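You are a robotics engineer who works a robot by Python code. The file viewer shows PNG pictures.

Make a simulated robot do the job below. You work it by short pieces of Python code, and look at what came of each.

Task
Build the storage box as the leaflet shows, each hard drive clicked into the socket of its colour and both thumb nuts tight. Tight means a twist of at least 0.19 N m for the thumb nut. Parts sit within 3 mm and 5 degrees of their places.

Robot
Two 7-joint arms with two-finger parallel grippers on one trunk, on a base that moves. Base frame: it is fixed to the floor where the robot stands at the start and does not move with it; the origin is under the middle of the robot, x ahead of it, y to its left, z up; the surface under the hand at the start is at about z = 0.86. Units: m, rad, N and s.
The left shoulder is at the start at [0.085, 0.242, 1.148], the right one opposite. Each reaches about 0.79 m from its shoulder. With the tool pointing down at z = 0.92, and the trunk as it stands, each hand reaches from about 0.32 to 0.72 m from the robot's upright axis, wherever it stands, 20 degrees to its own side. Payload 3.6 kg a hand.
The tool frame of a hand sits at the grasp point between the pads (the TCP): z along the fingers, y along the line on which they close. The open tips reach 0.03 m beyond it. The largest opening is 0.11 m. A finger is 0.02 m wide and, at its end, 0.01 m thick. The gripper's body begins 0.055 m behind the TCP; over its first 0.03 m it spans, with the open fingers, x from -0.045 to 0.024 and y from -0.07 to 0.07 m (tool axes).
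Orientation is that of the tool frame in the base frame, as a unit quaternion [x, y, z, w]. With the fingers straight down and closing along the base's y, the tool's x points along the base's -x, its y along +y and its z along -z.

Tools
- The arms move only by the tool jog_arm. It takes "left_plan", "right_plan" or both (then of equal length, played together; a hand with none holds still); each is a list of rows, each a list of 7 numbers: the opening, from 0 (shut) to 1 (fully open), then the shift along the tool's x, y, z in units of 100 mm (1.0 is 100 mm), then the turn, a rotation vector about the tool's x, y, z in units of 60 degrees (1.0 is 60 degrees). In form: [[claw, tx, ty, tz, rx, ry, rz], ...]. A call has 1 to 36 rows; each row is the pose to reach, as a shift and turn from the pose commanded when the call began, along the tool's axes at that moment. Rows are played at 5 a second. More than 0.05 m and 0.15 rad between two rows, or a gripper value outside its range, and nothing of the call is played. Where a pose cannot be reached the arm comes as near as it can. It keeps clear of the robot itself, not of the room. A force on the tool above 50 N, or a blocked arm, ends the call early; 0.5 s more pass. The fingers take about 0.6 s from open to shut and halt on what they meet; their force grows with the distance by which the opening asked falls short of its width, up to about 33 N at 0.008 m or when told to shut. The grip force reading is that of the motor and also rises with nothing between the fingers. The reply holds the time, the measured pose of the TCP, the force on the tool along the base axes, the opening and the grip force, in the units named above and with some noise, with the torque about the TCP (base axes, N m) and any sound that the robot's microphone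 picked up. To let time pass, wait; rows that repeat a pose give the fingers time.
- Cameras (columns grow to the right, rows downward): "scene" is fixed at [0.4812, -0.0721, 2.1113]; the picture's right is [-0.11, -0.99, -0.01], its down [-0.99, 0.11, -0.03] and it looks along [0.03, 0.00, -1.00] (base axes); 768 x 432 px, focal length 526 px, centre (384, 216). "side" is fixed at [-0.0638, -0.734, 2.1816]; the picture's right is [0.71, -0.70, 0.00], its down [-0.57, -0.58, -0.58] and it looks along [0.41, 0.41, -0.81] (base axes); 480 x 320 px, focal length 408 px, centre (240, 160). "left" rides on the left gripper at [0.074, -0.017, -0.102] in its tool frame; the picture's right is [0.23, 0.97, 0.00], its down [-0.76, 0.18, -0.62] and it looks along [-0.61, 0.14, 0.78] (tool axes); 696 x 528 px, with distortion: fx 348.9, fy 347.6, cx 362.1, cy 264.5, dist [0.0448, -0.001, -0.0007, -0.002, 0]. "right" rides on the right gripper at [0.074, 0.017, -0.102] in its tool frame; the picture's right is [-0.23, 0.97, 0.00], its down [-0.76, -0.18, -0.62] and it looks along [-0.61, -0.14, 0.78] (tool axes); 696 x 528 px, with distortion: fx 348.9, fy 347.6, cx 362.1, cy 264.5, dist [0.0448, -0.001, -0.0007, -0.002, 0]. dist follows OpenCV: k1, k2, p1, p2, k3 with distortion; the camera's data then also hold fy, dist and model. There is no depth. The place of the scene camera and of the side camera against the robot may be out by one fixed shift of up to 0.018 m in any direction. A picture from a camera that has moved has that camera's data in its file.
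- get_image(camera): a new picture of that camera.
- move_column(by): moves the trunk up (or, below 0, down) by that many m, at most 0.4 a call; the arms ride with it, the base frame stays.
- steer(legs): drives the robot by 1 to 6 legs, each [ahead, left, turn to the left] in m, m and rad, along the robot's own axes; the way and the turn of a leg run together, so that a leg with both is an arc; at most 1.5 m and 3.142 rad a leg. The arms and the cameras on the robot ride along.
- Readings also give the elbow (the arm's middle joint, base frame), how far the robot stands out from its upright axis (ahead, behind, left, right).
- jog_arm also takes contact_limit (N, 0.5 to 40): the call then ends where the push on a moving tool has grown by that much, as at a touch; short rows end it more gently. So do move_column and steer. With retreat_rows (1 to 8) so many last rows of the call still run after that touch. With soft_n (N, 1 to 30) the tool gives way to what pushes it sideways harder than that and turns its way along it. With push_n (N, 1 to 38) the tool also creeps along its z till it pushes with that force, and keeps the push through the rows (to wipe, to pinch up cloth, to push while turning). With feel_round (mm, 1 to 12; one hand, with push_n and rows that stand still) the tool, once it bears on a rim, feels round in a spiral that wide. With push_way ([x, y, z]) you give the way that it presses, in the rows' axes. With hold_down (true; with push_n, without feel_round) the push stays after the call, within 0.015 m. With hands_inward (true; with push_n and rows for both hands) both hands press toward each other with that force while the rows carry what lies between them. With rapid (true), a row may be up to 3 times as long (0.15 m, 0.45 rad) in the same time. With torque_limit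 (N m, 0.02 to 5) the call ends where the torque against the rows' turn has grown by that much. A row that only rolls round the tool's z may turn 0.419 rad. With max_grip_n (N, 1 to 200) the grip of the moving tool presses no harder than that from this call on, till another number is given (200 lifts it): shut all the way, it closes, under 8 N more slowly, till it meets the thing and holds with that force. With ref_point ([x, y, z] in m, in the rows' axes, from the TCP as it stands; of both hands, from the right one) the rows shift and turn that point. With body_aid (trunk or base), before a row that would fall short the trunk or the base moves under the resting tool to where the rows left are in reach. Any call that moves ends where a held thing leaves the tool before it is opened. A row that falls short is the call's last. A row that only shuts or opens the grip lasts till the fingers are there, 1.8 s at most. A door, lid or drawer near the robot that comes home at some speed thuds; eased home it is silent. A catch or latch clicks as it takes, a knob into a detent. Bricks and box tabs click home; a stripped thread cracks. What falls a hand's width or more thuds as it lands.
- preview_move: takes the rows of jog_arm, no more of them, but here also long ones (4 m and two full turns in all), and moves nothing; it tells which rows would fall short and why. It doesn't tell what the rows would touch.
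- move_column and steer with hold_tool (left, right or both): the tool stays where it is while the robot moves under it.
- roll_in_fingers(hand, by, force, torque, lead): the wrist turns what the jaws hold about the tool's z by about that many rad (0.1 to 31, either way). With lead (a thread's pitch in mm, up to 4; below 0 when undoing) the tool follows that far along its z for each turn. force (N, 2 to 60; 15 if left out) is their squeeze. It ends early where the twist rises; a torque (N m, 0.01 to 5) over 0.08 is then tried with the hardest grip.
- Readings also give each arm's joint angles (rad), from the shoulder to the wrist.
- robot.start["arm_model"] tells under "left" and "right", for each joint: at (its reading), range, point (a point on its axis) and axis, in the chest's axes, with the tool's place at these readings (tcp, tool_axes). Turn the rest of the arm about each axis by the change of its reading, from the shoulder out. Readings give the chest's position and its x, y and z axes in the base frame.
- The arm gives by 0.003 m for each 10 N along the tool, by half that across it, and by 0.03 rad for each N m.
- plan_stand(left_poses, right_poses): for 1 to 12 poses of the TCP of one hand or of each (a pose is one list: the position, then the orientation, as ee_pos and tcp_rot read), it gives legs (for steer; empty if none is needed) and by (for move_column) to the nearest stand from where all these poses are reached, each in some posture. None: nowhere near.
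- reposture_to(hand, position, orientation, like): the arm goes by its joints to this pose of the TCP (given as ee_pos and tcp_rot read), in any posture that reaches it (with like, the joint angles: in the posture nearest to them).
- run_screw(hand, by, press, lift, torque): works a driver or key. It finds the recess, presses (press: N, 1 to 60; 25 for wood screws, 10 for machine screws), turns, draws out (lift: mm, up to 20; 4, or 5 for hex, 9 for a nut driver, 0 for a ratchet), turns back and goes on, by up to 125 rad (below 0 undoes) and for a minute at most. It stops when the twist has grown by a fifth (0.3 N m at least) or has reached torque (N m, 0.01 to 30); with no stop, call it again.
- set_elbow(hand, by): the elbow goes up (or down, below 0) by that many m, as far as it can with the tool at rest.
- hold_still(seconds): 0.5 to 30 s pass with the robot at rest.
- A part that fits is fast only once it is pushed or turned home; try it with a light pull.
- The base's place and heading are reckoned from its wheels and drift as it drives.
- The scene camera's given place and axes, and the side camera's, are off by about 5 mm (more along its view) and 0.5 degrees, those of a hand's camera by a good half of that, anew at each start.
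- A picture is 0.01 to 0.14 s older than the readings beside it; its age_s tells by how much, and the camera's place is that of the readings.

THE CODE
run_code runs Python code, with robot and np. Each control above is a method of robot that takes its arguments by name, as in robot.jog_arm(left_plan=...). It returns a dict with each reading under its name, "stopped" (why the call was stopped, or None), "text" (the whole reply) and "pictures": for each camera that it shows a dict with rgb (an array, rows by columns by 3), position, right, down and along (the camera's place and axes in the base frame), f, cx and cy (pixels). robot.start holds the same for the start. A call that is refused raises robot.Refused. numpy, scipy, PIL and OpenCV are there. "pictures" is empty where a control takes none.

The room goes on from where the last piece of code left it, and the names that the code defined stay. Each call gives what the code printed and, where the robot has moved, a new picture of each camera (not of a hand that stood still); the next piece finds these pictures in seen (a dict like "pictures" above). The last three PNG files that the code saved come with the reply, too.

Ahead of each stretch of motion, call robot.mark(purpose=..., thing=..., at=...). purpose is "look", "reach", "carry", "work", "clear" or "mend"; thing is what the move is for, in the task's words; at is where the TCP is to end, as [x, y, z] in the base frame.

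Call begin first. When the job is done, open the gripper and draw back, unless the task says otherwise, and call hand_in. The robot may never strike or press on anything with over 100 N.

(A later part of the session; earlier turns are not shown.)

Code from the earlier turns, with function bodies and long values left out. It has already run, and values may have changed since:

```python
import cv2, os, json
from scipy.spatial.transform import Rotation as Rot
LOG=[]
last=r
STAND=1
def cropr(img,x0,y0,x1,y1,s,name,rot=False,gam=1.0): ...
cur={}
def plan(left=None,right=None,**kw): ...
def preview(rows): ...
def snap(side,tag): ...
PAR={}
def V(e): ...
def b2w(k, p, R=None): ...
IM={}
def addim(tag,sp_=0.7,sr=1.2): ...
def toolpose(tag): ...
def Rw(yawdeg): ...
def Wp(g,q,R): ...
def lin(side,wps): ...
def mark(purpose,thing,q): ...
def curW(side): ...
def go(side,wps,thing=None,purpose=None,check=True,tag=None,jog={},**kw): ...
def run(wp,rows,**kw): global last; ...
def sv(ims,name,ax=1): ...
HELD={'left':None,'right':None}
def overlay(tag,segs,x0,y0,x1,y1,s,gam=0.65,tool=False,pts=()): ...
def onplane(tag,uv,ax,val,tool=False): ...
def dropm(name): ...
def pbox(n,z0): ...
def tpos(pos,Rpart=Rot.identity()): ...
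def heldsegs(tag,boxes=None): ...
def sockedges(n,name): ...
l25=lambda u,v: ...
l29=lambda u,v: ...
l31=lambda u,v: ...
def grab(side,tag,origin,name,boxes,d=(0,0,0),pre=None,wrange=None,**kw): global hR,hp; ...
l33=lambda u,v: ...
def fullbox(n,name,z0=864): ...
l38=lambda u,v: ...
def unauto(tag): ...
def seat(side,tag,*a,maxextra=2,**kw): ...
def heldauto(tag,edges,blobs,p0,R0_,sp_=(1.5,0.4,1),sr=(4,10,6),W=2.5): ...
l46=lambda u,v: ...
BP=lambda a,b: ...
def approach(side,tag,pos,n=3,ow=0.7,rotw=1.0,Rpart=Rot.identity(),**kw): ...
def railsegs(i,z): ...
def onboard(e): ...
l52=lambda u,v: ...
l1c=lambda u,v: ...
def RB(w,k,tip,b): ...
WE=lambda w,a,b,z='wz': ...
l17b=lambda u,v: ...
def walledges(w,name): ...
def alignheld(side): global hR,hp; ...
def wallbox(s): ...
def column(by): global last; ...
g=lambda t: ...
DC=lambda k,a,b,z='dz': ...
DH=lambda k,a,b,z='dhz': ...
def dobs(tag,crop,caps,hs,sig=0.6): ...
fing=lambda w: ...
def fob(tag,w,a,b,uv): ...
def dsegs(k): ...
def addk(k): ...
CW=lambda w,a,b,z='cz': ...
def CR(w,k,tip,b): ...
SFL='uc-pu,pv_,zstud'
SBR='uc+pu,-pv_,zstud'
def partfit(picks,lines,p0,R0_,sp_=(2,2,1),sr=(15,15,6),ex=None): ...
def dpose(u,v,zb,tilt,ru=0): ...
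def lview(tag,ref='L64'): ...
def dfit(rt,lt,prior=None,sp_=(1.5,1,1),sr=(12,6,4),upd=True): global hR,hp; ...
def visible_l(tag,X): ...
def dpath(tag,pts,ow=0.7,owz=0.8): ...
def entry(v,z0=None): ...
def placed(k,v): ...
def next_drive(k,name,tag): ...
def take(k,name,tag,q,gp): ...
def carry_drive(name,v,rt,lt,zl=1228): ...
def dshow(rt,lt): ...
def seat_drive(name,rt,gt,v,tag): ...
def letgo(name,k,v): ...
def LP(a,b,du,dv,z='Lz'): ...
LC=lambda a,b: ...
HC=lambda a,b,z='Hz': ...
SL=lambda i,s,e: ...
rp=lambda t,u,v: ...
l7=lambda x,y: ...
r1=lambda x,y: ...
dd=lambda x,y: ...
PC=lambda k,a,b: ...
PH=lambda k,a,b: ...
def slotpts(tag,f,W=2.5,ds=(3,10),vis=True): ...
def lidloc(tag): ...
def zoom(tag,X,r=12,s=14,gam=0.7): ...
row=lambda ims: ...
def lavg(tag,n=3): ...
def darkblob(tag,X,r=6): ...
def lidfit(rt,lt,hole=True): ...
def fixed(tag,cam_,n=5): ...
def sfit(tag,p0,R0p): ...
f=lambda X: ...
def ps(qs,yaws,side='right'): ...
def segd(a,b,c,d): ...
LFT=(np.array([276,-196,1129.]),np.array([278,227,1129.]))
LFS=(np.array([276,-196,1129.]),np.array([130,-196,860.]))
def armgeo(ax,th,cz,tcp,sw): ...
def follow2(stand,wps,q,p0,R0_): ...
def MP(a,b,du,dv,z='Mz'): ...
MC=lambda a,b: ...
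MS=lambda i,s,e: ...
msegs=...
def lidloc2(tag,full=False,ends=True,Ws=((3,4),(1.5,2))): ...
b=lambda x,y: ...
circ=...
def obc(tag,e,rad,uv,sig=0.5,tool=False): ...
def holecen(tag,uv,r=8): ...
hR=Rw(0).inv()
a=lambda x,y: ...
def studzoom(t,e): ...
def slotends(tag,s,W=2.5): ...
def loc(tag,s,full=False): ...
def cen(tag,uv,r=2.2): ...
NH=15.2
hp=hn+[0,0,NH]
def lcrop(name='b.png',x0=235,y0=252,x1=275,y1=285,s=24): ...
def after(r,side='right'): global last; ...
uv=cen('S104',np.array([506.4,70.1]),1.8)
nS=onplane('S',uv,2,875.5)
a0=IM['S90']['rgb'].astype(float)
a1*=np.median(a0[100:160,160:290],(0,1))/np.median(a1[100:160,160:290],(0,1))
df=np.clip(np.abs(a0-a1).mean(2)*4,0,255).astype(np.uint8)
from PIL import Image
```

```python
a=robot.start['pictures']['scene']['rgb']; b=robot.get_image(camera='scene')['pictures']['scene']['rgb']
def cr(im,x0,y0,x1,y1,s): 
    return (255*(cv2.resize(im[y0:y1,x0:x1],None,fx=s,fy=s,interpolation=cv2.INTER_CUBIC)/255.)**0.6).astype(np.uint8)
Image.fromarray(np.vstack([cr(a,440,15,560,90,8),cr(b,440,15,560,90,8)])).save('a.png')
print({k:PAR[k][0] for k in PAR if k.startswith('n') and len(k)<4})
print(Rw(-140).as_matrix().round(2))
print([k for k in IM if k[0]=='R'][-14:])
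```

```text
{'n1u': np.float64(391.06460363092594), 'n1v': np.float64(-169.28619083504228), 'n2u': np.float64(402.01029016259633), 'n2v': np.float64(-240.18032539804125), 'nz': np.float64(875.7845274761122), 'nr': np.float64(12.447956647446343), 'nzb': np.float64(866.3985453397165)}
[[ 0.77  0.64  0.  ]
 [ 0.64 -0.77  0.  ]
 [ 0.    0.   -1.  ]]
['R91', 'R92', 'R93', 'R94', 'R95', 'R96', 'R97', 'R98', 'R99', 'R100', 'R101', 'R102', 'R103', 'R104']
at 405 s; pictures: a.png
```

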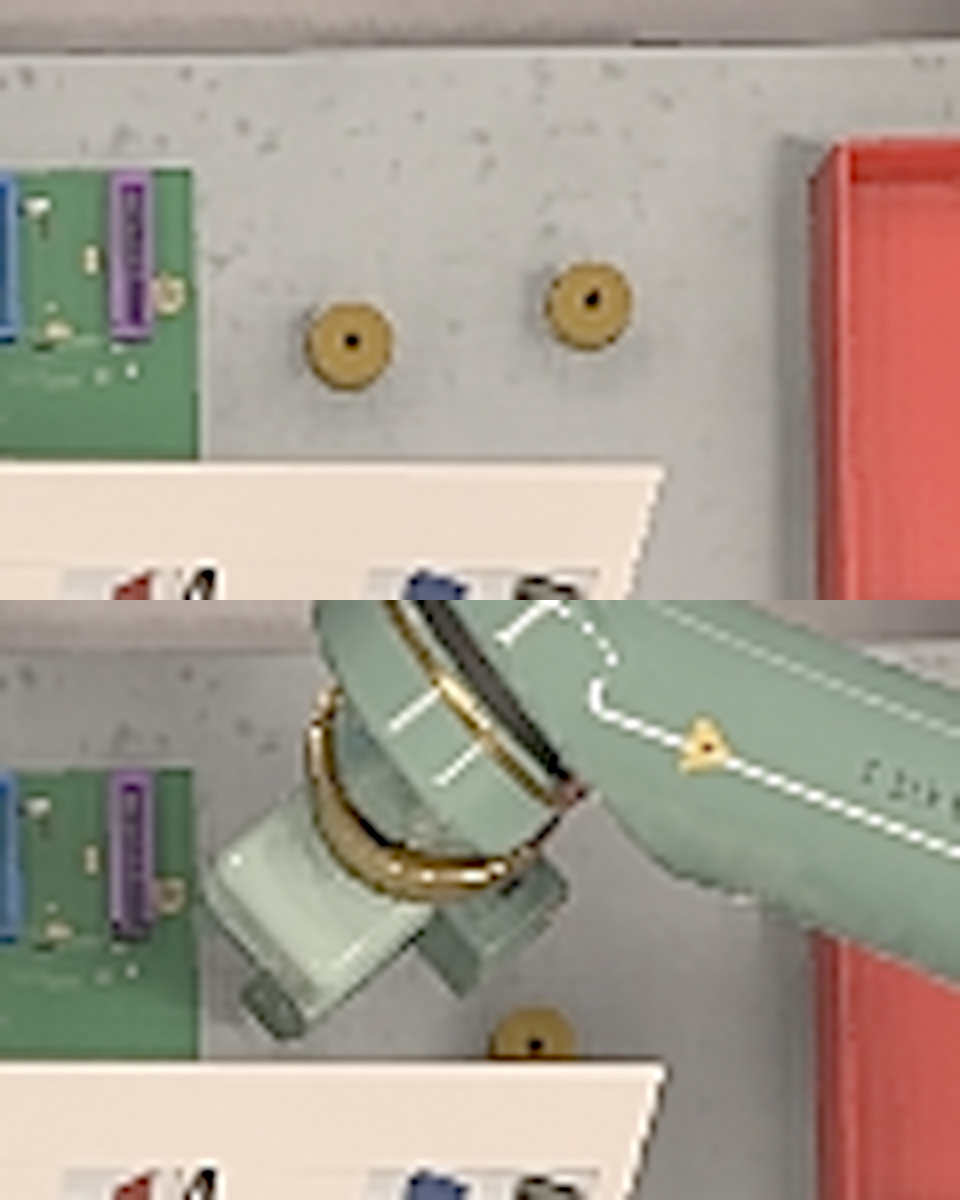

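```python
q0,_=curW('right')
r=go('right',[(0.45,[q0[0],q0[1],935],-140),(0.5,[357.5,-224.5,935],-140),(0.5,[357.5,-224.5,918],-140)],thing='thumb nut',purpose='mend',tag='R105',blend=0.015,vmax=0.025)
fixed('S105','scene')
Image.fromarray(overlay('R105',circ(np.array([358.2,-222.8,875.7]),12.45),250,80,480,310,4)).save('a.png')
```

```text
rows 7
right t=406.5 stop=None at [ 358.6 -224.   919. ] err [1.1 0.5 1. ] rot [ 1.7 -3.5 -7.2] F [-0.3 -0.1  0.5] M [-0.01 -0.    0.01] w 54.4 gf 0.1
   q [ 1.02  1.39 -1.17  1.52 -2.14  1.56  0.03]
at 407 s; pictures: scene, right, side, a.png
```

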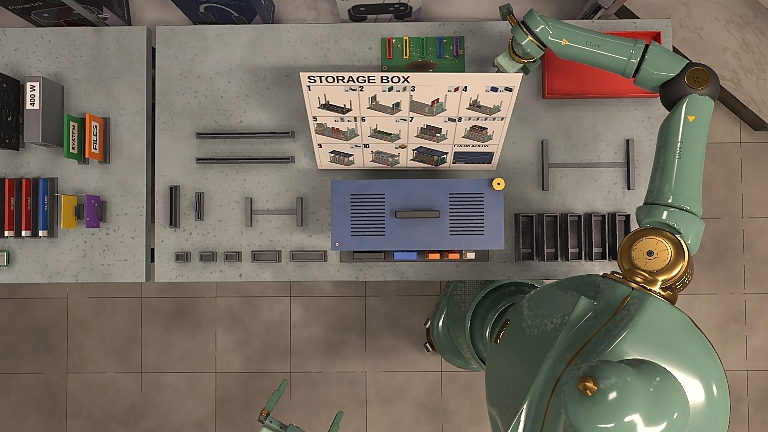

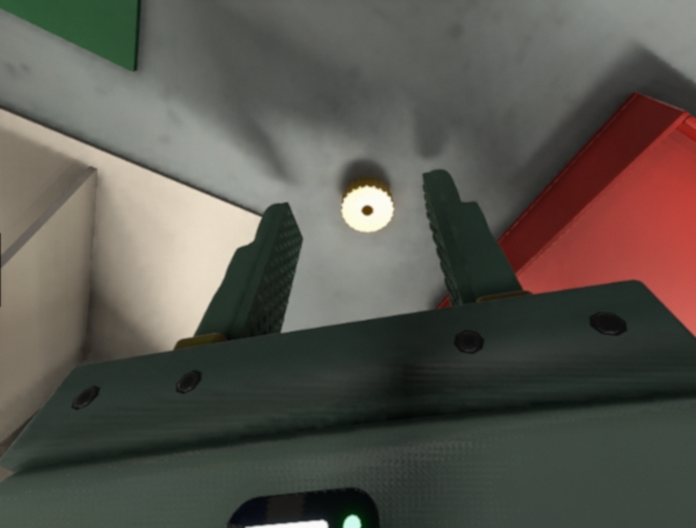

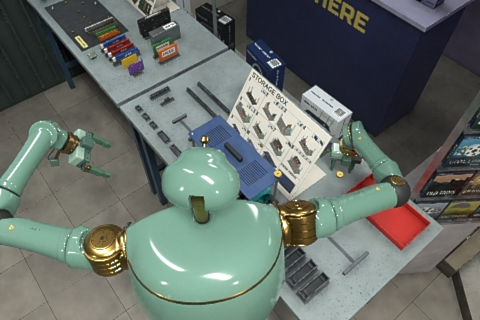

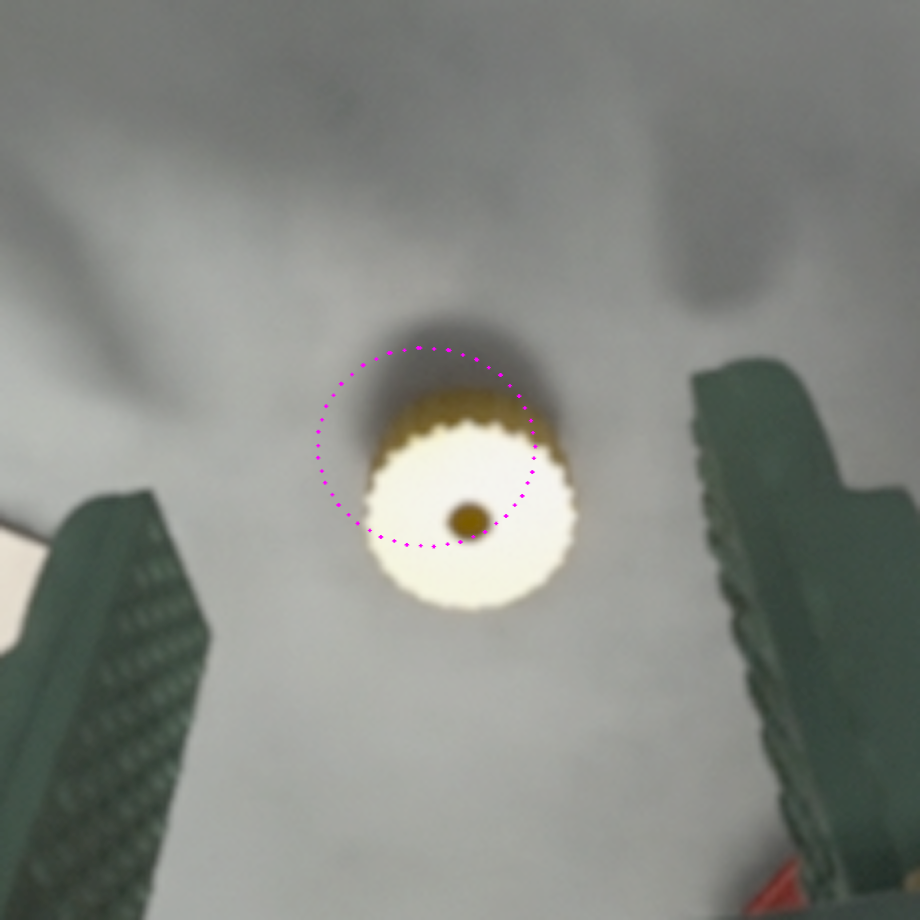

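```python
t='R105'
g=IM[t]['rgb'].astype(float)
yy,xx=np.mgrid[200:221,357:378]; w=np.clip((200-g[yy,xx,2])/120,0,1)*(np.hypot(xx-367,yy-210)<9); uvh=np.array([(w*xx).sum(),(w*yy).sum()])/w.sum(); print(uvh)
qT,RT=toolpose(t); print(qT)
for z in (878,875.7,873,870,867):
    X=onplane(t,uvh,2,z); L=onplane(t,[250+366/4-0.4,80+521/4],2,z); Rr=onplane(t,[250+576/4-0.4,80+514/4],2,z)
    print(z,X.round(1),RT.inv().apply(X-qT).round(1),'dia',np.linalg.norm(L-Rr).round(2))
X=onplane(t,uvh,2,875.7)
Image.fromarray(overlay(t,circ(X,12.45)+circ(X-[0,0,9.3],12.45),325,160,415,250,10,gam=1)).save('a.png')
for tt in ['R93','R94','R95','R96']:
    print(tt,toolpose(tt)[0].round(1),IM[tt]['w'])
Image.fromarray(np.hstack([overlay('S105',circ(X,12.45),490,55,525,85,16),])).save('b.png')
```

```text
[366.9378 210.0541]
[ 358.6086 -223.9863  919.005 ]
878 [ 353.5 -230.8  878. ] [-8.4  1.9 41. ] dia 24.47
875.7 [ 352.3 -231.4  875.7] [-9.7  1.6 43.3] dia 24.86
873 [ 351.  -232.1  873. ] [-11.2   1.3  46. ] dia 25.32
870 [ 349.4 -232.9  870. ] [-12.9   1.   49. ] dia 25.84
867 [ 347.9 -233.7  867. ] [-14.6   0.6  52. ] dia 26.35
R93 [ 401.4 -242.   892. ] 31.7
R94 [ 399.9 -240.8  891.4] 23.3
R95 [  74.8 -161.1 1112.3] 23.3
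R96 [  75.1 -161.2 1085.9] 23.3
at 407 s; pictures: a.png, b.png
```

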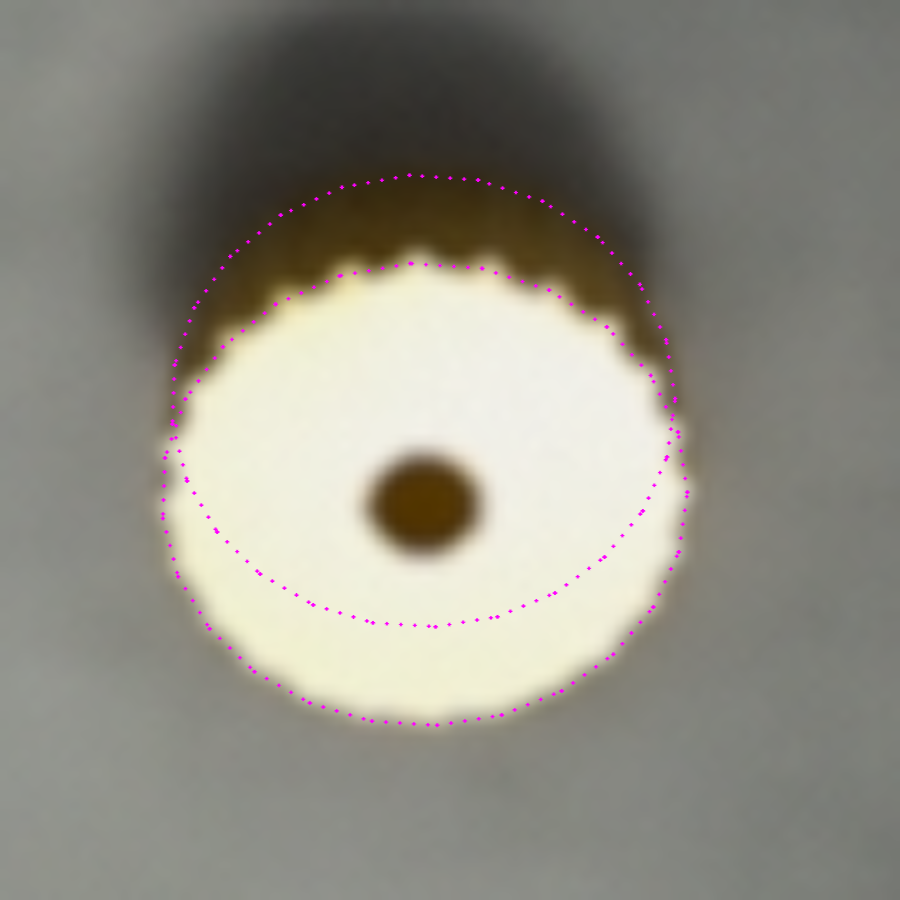

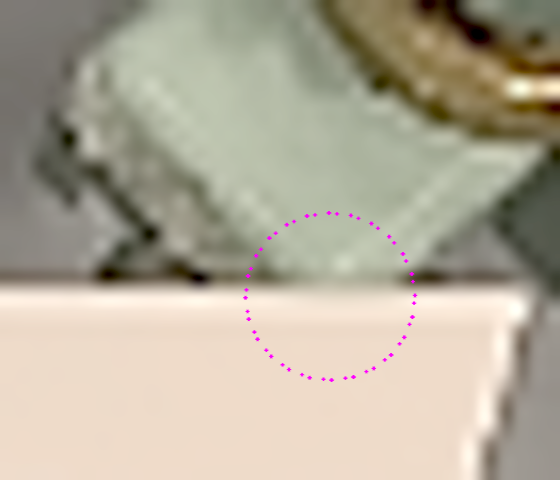

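```python
fixed('D105','side')
def z8(tag,x0,y0,x1,y1,s,pts=(),segs=()): return overlay(tag,list(segs),x0,y0,x1,y1,s,pts=pts)
# corners from R105
bc=onplane('R105',[136,70],2,862.5); fc=onplane('R105',[262,214],2,863); tc=onplane('R105',[636,93],2,895)
bc4=onplane('R104',[248,214],2,862.5); fc4=onplane('R104',[350,318],2,863)
print('board',bc.round(1),bc4.round(1),'foot',fc4.round(1),'tray',tc.round(1))
Image.fromarray(z8('S104',440,20,570,105,8,pts=[bc,bc4,tc,X],segs=circ(X,12.45))).save('a.png')
Image.fromarray(z8('D105',310,150,375,205,14,pts=[X,fc4],segs=circ(X,12.45))).save('b.png')
print(last['text'])
```

```text
board [ 360.1 -125.2  862.5] [ 359.2 -125.3  862.5] foot [ 318.5 -196.5  863. ] tray [ 439.2 -284.8  895. ]
time_s: 406.5
left_ee_pos: [0.1866, 0.1073, 1.1062]
left_tcp_rot: [0.292, 0.892, -0.106, 0.328]
left_wrist_force: [-0.4, 0.5, -0.7]
left_moment: [-0.02, -0.02, -0.04]
left_width: 0.1099
left_gripper_force: 0.0
left_joint angles: [1.539, 1.279, -1.319, 1.777, 2.656, -1.618, -0.623]
left_elbow: [-0.1561, 0.0303, 1.2182]
right_ee_pos: [0.8407, -0.4166, 0.9189]
right_tcp_rot: [0.96, 0.281, 0.002, 0.0]
right_wrist_force: [-0.3, -0.1, 0.5]
right_moment: [-0.01, 0.0, 0.01]
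right_width: 0.0544
right_gripper_force: 0.1
right_joint angles: [1.019, 1.388, -1.169, 1.525, -2.138, 1.56, 0.03]
right_elbow: [0.6798, -0.6453, 1.1851]
right joints allow a turn about the tool's z of: [2.967, -2.967]
trunk travel left (down, up): [-0.341, 0.422]
robot x, y, heading: [0.1623, -0.4305, 0.932]
stands out: [0.514, 0.319, 0.598, 0.613]
chest position: [0.1885, -0.3957, 1.2303]
chest axes: [[0.5921, 0.7981, -0.1121], [-0.8031, 0.5958, 0.0], [0.0668, 0.09, 0.9937]]
at 407 s; pictures: a.png, b.png
```

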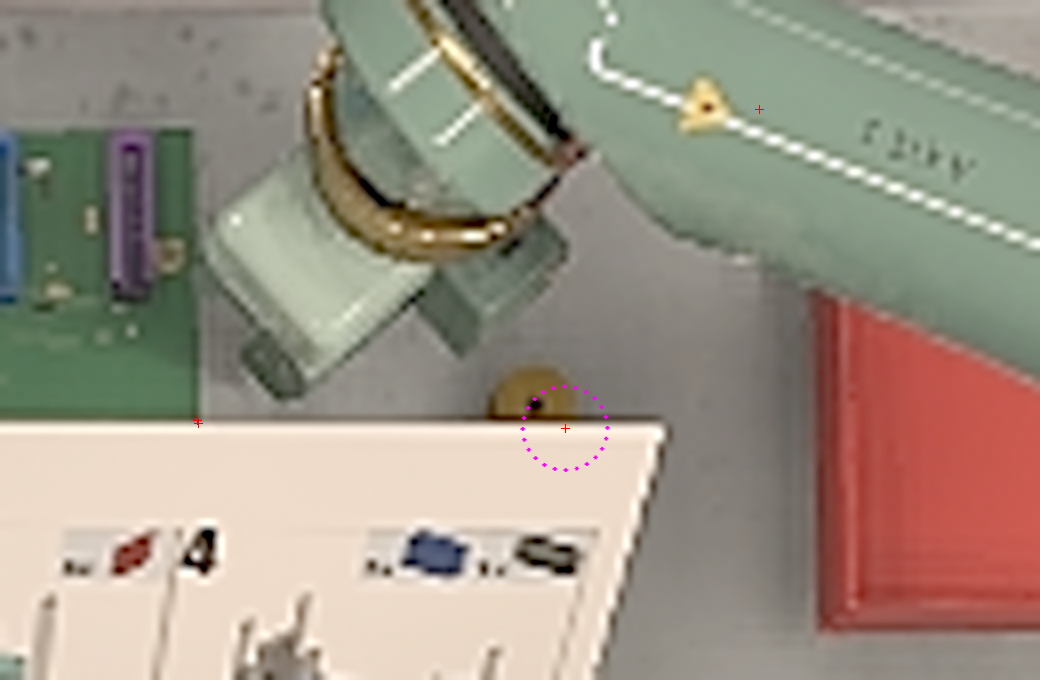

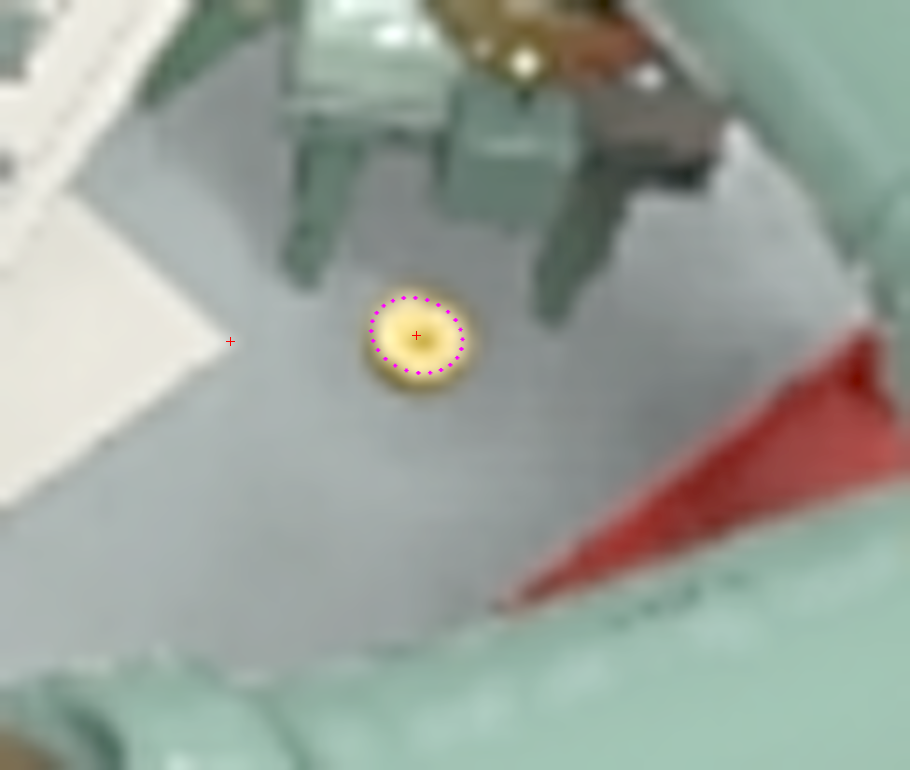

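```python
import time
def nuth(img,uv0):
    g=img.astype(float); uv=np.array(uv0,float)
    for _ in range(3):
        x0,y0=np.round(uv).astype(int); yy,xx=np.mgrid[y0-11:y0+12,x0-11:x0+12]; w=np.clip((200-g[yy,xx,2])/120,0,1)*(np.hypot(xx-uv[0],yy-uv[1])<11); uv=np.array([(w*xx).sum(),(w*yy).sum()])/w.sum()
    return uv
for i in range(3):
    rr=robot.get_image(camera='right'); print(rr.get('time_s'),nuth(rr['pictures']['right']['rgb'],uvh).round(2)); time.sleep(1.0)
Image.fromarray(overlay('R104',circ(X,12.45)+circ(X-[0,0,9.3],12.45),380,260,470,330,10)).save('a.png')
Image.fromarray(z8('D104',310,150,375,205,14,pts=[X,fc4],segs=circ(X,12.45))).save('b.png')
Image.fromarray(rr['pictures']['right']['rgb']).save('c.png')
```

```text
None [366.93 210.05]
None [366.93 210.05]
None [366.92 210.05]
at 407 s; pictures: a.png, b.png, c.png
```

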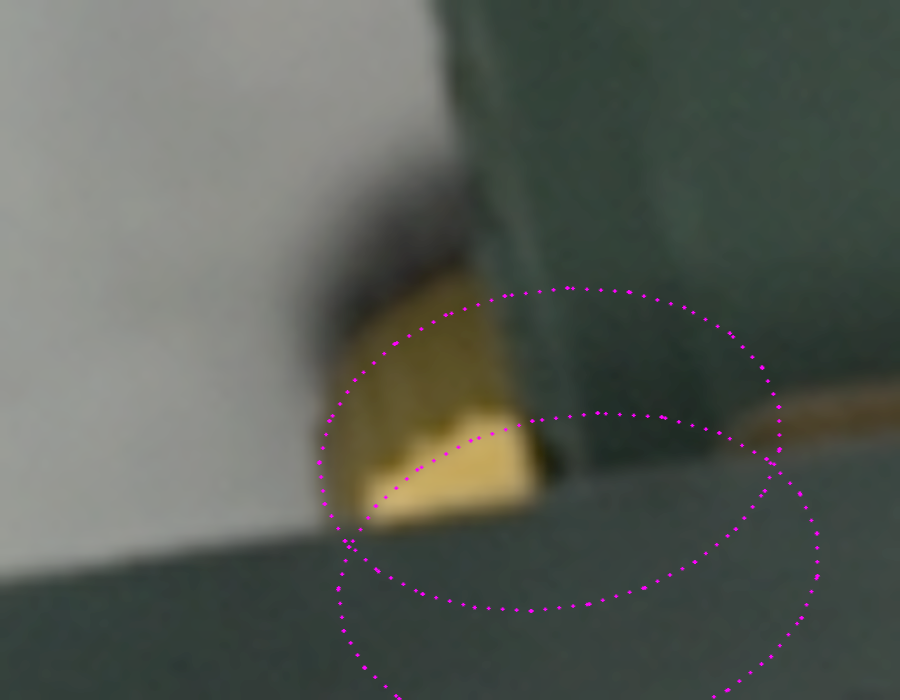

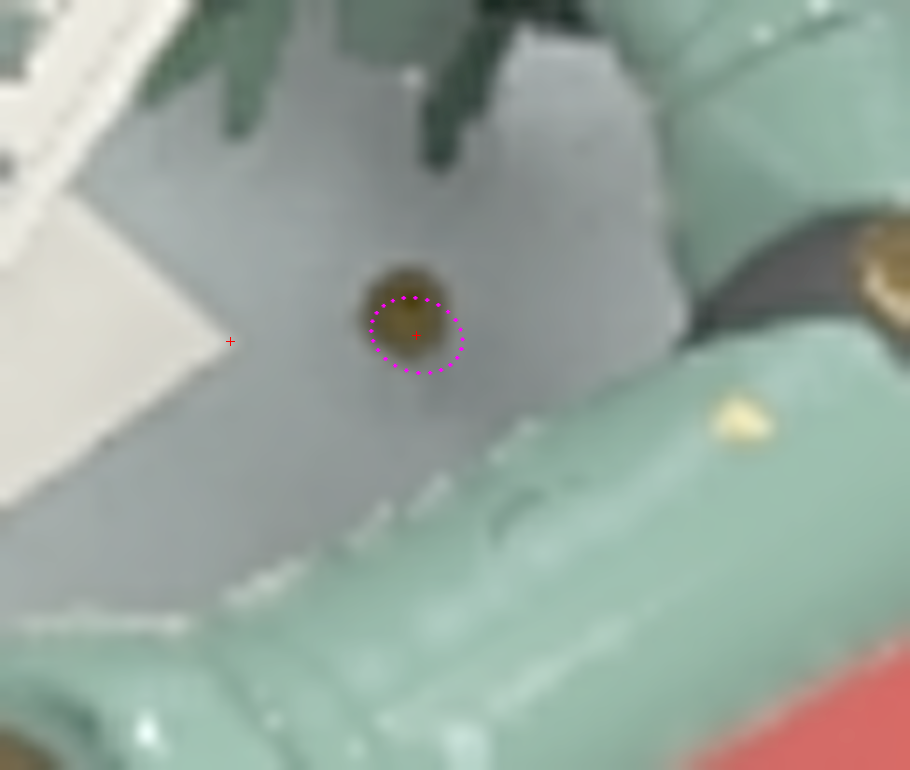

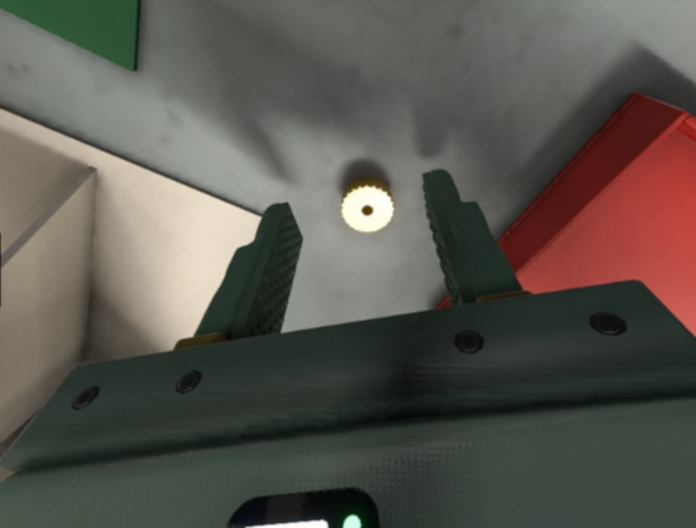

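```python
q0,_=curW('right'); d=X-qT
tg=np.array([q0[0]+d[0]+0.4,q0[1]+d[1]+0.2,891.8])
r=go('right',[(0.45,[tg[0],tg[1],906],-140),(0.36,tg,-140)],thing='thumb nut',purpose='reach',tag='R106',blend=0.006,vmax=0.015)
t='R106'
Image.fromarray(overlay(t,circ(X,12.45),290,170,440,300,6,gam=1)).save('a.png')
```

```text
rows 4
right t=408.1 stop=None at [ 353.4 -232.7  890.7] err [ 1.5 -1.1 -1.1] rot [ 0.2 -1.3  2.2] F [-0.2 -0.8 -0.3] M [-0.02 -0.02  0.04] w 39.7 gf 0.0
   q [ 0.95  1.38 -1.18  1.52 -2.11  1.46  0.06]
at 408 s; pictures: scene, right, side, a.png
```

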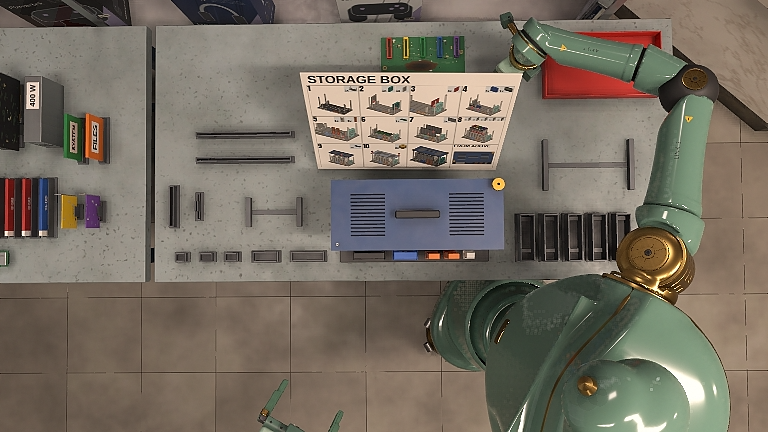

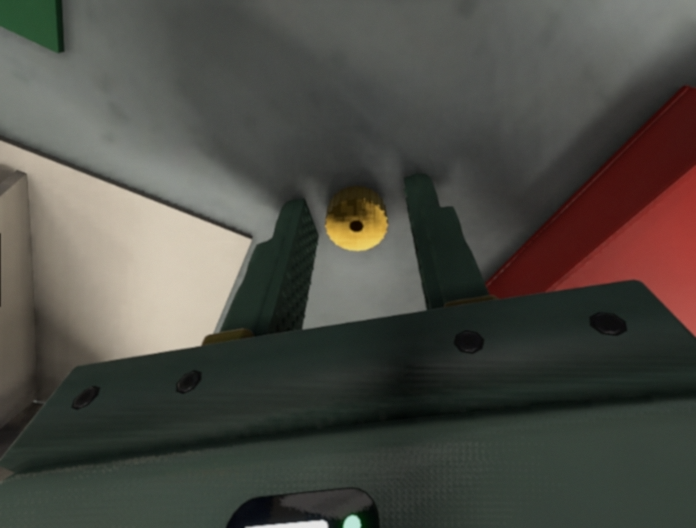

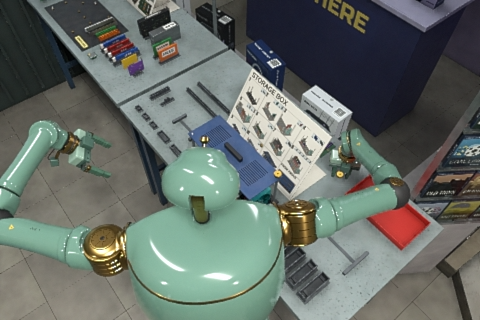

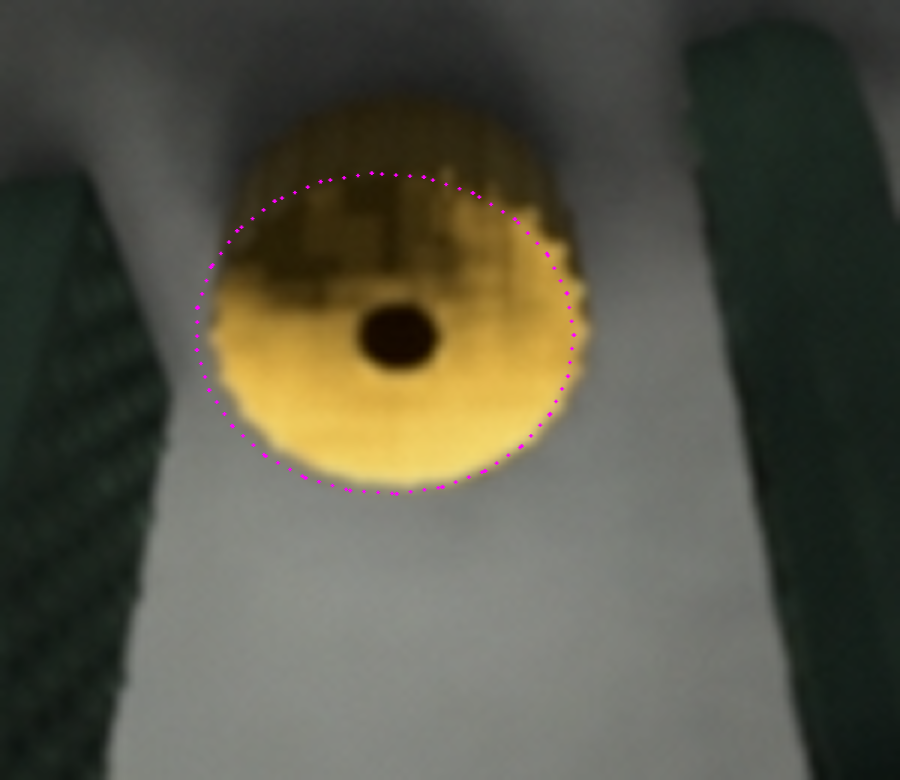

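```python
uvh=holecen('R106',np.array([356.,225.5]),9); print(uvh)
for zt in (15,16.2,17): print(zt,onplane('R106',uvh,2,zt,tool=True).round(2))
for tt in ('R93','R94','R95','R103'):
    try:
        u=holecen(tt,np.array([360.,221.]),9); print(tt,u.round(1),onplane(tt,u,2,16.2,tool=True).round(2))
    except Exception as e: print(tt,e)
print(LFT,LFS)
print(V(SFL),V(SBR))
for r_ in LOG[-22:]:
    print(r_.get('time_s'),b2w(STAND,np.array(r_['right_ee_pos']),Rot.from_quat(r_['right_tcp_rot']))[0].round(1),r_['right_width'],r_['stopped'],np.round(r_['right_joint angles'],2))
```

```text
[355.8941 225.421 ]
15 [ 0.38 -0.77 15.  ]
16.2 [-0.35 -0.97 16.2 ]
17 [-0.84 -1.1  17.  ]
R93 [355.3 220.6] [ 1.86 -0.67 16.2 ]
R94 [357.8 221.4] [ 1.32  0.21 16.2 ]
R95 [356.3 221.6] [ 1.36 -0.4  16.2 ]
R103 [359.8 223.2] [ 0.32  0.77 16.2 ]
(array([ 276., -196., 1129.]), array([ 278.,  227., 1129.])) (array([ 276., -196., 1129.]), array([ 130., -196.,  860.]))
[ -45.0082  162.0462 1051.1226] [  75.1884 -162.0462 1051.1226]
263.4 [ 137.6 -397.3  915.6] 0.0326 None [ 1.5   0.82 -1.66  1.04 -2.03  1.57 -1.81]
264.9 [ 135.9 -394.8  911.1] 0.0155 None [ 1.49  0.82 -1.66  1.05 -2.03  1.56 -1.8 ]
268.9 [   8.6   14.8 1104.2] 0.0155 None [ 1.82  0.22 -1.5   1.62 -2.12  2.05 -0.85]
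269.8 [  12.    13.3 1089. ] 0.0155 None [ 1.79  0.23 -1.52  1.63 -2.14  2.02 -0.84]
272.6 [  10.7   14.2 1073.8] 0.0155 stopped in row 10 (right hand): the force on the tool changed by as much as was asked; the commanded pose now lies on the row's line, as far along as the tool got [ 1.74  0.23 -1.5   1.63 -2.19  2.02 -0.84]
274.4 [   9.9   13.8 1114.6] 0.0442 None [ 1.82  0.22 -1.48  1.61 -2.13  2.08 -0.87]
277.6 [ -88.3   68.  1114.7] 0.0442 None [ 1.82  0.22 -1.48  1.61 -2.14  2.08 -0.87]
283.1 [ 401.2 -236.9  899.7] 0.0442 None [ 1.41  1.34 -1.68  1.3  -1.93  1.41 -0.09]
284.0 [ 401.5 -242.7  890.7] 0.0317 None [ 1.39  1.34 -1.68  1.3  -1.92  1.38 -0.09]
284.6 [ 400.  -240.5  891.2] 0.0233 None [ 1.39  1.34 -1.68  1.3  -1.92  1.38 -0.08]
289.3 [  74.4 -159.6 1112.5] 0.0233 None [ 1.69  1.16 -1.26  2.38 -2.14  2.23 -0.58]
290.1 [  75.6 -159.9 1085.7] 0.0233 None [ 1.62  1.17 -1.29  2.4  -2.18  2.16 -0.54]
292.1 [  74.  -161.  1080.2] 0.0233 stopped in row 7 (right hand): the force on the tool changed by as much as was asked; the commanded pose now lies on the row's line, as far along as the tool got [ 1.6   1.18 -1.29  2.41 -2.19  2.14 -0.53]
293.6 [  76.1 -160.5 1080.9] 0.0233 stopped in row 5 (right hand): the force on the tool changed by as much as was asked; the commanded pose now lies on the row's line, as far along as the tool got [ 1.6   1.18 -1.3   2.41 -2.19  2.14 -0.54]
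295.9 [  74.3 -159.4 1075.6] 0.0236 None [ 1.19  1.08 -0.85  2.41 -2.48  2.48  2.31]
350.5 [  75.9 -161.  1073.7] 0.0375 None [ 1.19  1.09 -0.85  2.42 -2.48  2.46  2.62]
395.7 [  75.1 -162.3 1073. ] 0.0371 it turns too hard, or the strokes slip, at about 0.24 N m [ 1.3   1.13 -0.99  2.42 -2.38  2.34  1.88]
399.3 [  75.1 -161.4 1074.5] 0.0234 stopped in row 10 (right hand): the torque grew by the amount asked; the commanded pose is now the measured one [ 1.26  1.11 -0.94  2.42 -2.42  2.39  2.15]
400.6 [  74.5 -164.1 1103.8] 0.0423 None [ 1.36  1.1  -0.92  2.4  -2.37  2.47  2.11]
404.7 [ 388.9 -165.7  898.5] 0.0438 None [ 1.11  1.14 -1.18  1.2  -2.22  1.62 -0.1 ]
406.5 [ 358.7 -223.9  918.9] 0.0544 None [ 1.02  1.39 -1.17  1.52 -2.14  1.56  0.03]
408.1 [ 353.8 -232.2  890.5] 0.0397 None [ 0.95  1.38 -1.18  1.52 -2.11  1.46  0.06]
at 408 s; pictures: none, as the robot has not moved
```

```python
q0,R0w=curW('right')
tg=q0+R0w.apply([0.2,-0.6,-0.5])
mark('reach','thumb nut',tg)
wp,rows=lin('right',[Wp(0.26,tg,-140),Wp(0.0,tg,-140)])
r=run(wp,rows,max_grip_n=200); snap('right','R107'); addim('R107')
uvh=holecen('R107',np.array([358.,224.]),9); print(uvh,[onplane('R107',uvh,2,z,tool=True).round(2) for z in (15.2,16.2)])
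Image.fromarray(np.hstack([overlay(t_,[],310,175,410,265,6,gam=0.8) for t_ in ('R94','R107')])).save('a.png')
path=[(0,[tg[0],tg[1],940],-140),(0,[335,-345,1020],-140),(0,[205,-310,1100],-135),(0,[110,-140,1122],-110),(0,[-35,140,1122],-62),(0,[-45,162,1110],-60)]
wp,rows=plan(right=[Wp(*w) for w in path],blend=[0.03,0.06,0.08,0.08,0.02])
print(len(rows['right_plan']),preview(rows))
```

```text
right t=408.9 stop=None at [ 353.7 -231.1  891.3] err [ 1.6  0.2 -0.8] rot [-0.2 -1.   2.2] F [ 0.6 -0.2  0.8] M [-0.02 -0.05  0.03] w 23.7 gf 32.8
   q [ 0.96  1.38 -1.18  1.52 -2.11  1.47  0.06]
[358.1006 225.55  ] [array([ 0.01,  0.03, 15.2 ]), array([-0.6 , -0.13, 16.2 ])]
24 every row is in reach
at 409 s; pictures: scene, right, side, a.png
```

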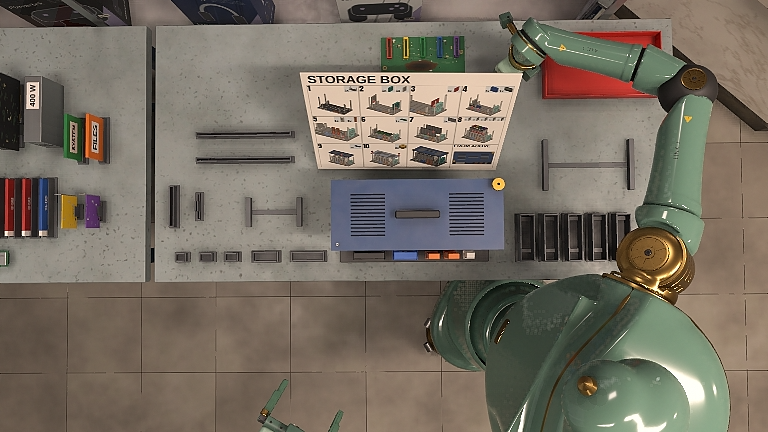

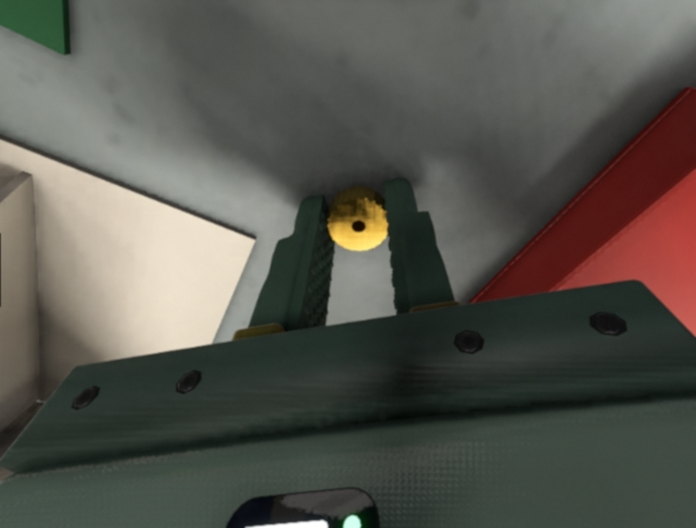

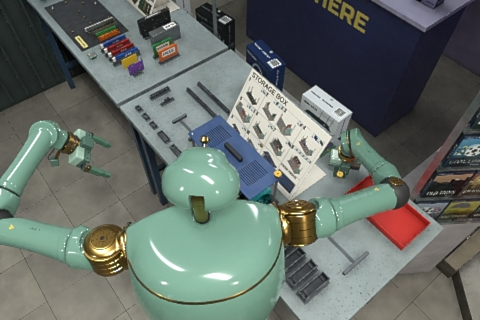

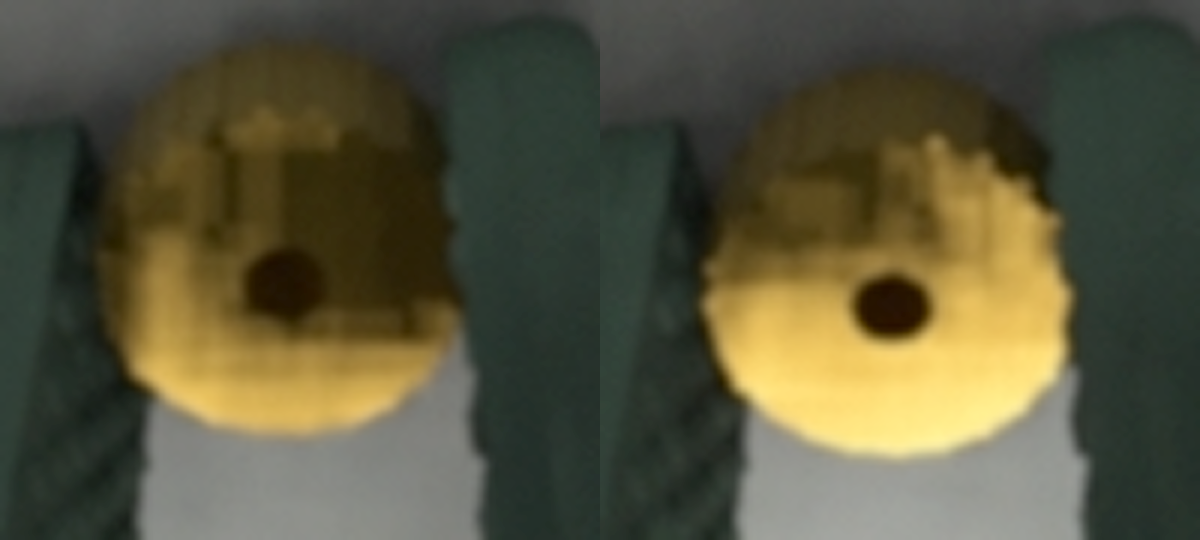

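```python
mark('carry','thumb nut',[-45,162,1110])
r=run(wp,rows); snap('right','R108'); addim('R108',1.5,4)
IM['R108']['held']=IM['R95']['held']; print(IM['R108']['held'])
S=V(SFL)
Image.fromarray(overlay('R108',msegs+circ(S,2.5,12),100,0,600,340,2.4 if False else 2)).save('a.png')
```

```text
right t=414.1 stop=None at [ -44.8  163.4 1110. ] err [0.2 1.4 0. ] rot [-0.2  0.9  1.4] F [ 0.3  0.9 -0.7] M [-0.03  0.01  0.01] w 23.7 gf 33.0
   q [ 1.77  0.02 -1.44  1.02 -2.31  2.14 -0.78]
(array([-1.2964, -0.8459, 31.4   ]), Rotation.from_matrix(array([[-1.,  0.,  0.],
                            [ 0.,  1.,  0.],
                            [ 0.,  0., -1.]])), [((0, 0, 5.1), (11, 11, 5.1))])
at 414 s; pictures: scene, right, side, a.png
```

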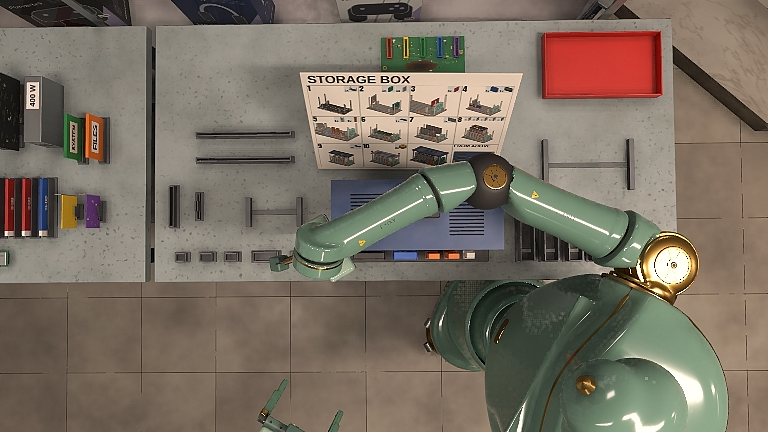

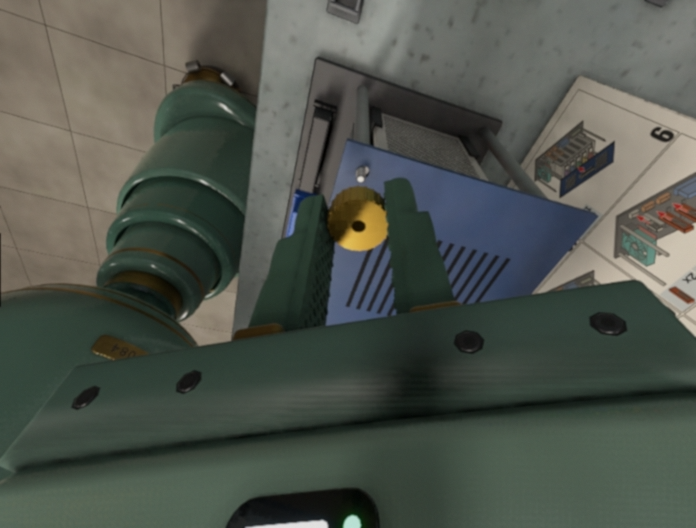

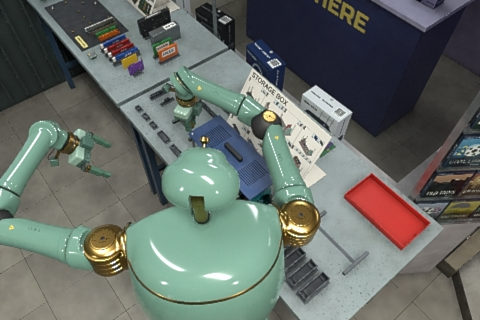

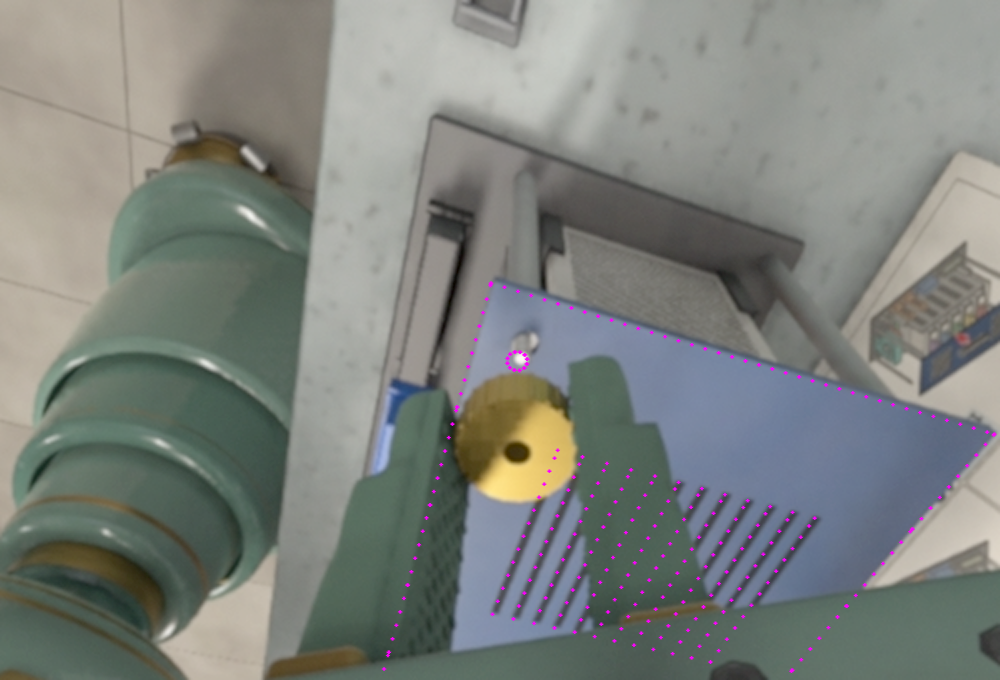

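```python
t='R108'
uvh=holecen(t,np.array([358.,225.5]),9); hole=onplane(t,uvh,2,15.8,tool=True); print(uvh,hole)
hp=hole+[0,0,NH]
IM[t]['held']=(hp,hR,IM['R95']['held'][2]); HELD['right']=IM[t]['held']
q,R=loc(t,+1)
Image.fromarray(overlay(t,msegs+circ(S,2.5,12)+circ(S-[0,0,8.8],2.5,12),335,135,395,200,14,gam=1,pts=[S])).save('a.png')
Image.fromarray(overlay(t,msegs,320,130,610,330,4,gam=0.8)).save('b.png')
print(q+R.apply(hp),S)
```

```text
[357.758  225.6136] [-0.3567 -0.201  15.8   ]
R108: 0 blobs 21 edge pts, rms 0.67 out 2; tool [ -45.61  162.86 1109.94] +- [0.31 0.34 0.61] xyz-rot [  0.59  -0.31 -60.31] d [-0.8 -0.6 -0.1  0.3 -1.6 -6.8]
R108: 0 blobs 21 edge pts, rms 0.63 out 2; tool [ -45.48  162.9  1110.  ] +- [0.29 0.33 0.58] xyz-rot [ -0.24  -1.14 -60.25] d [-0.7 -0.5 -0.  -0.8 -1.3 -5.8]
R108: 0 blobs 21 edge pts, rms 0.63 out 2; tool [ -45.48  162.91 1110.01] +- [0.29 0.33 0.58] xyz-rot [ -0.23  -1.11 -60.25] d [-0.7 -0.5 -0.  -0.8 -1.2 -5.7]
R108: 0 blobs 21 edge pts, rms 0.65 out 5; tool [ -45.42  162.66 1109.74] +- [0.29 0.3  0.56] xyz-rot [  1.11   0.69 -60.14] d [-0.6 -0.8 -0.3  1.4 -1.5 -3.9]
  ends 5
[ -45.3936  162.2912 1078.735 ] [ -45.0082  162.0462 1051.1226]
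at 414 s; pictures: a.png, b.png
```

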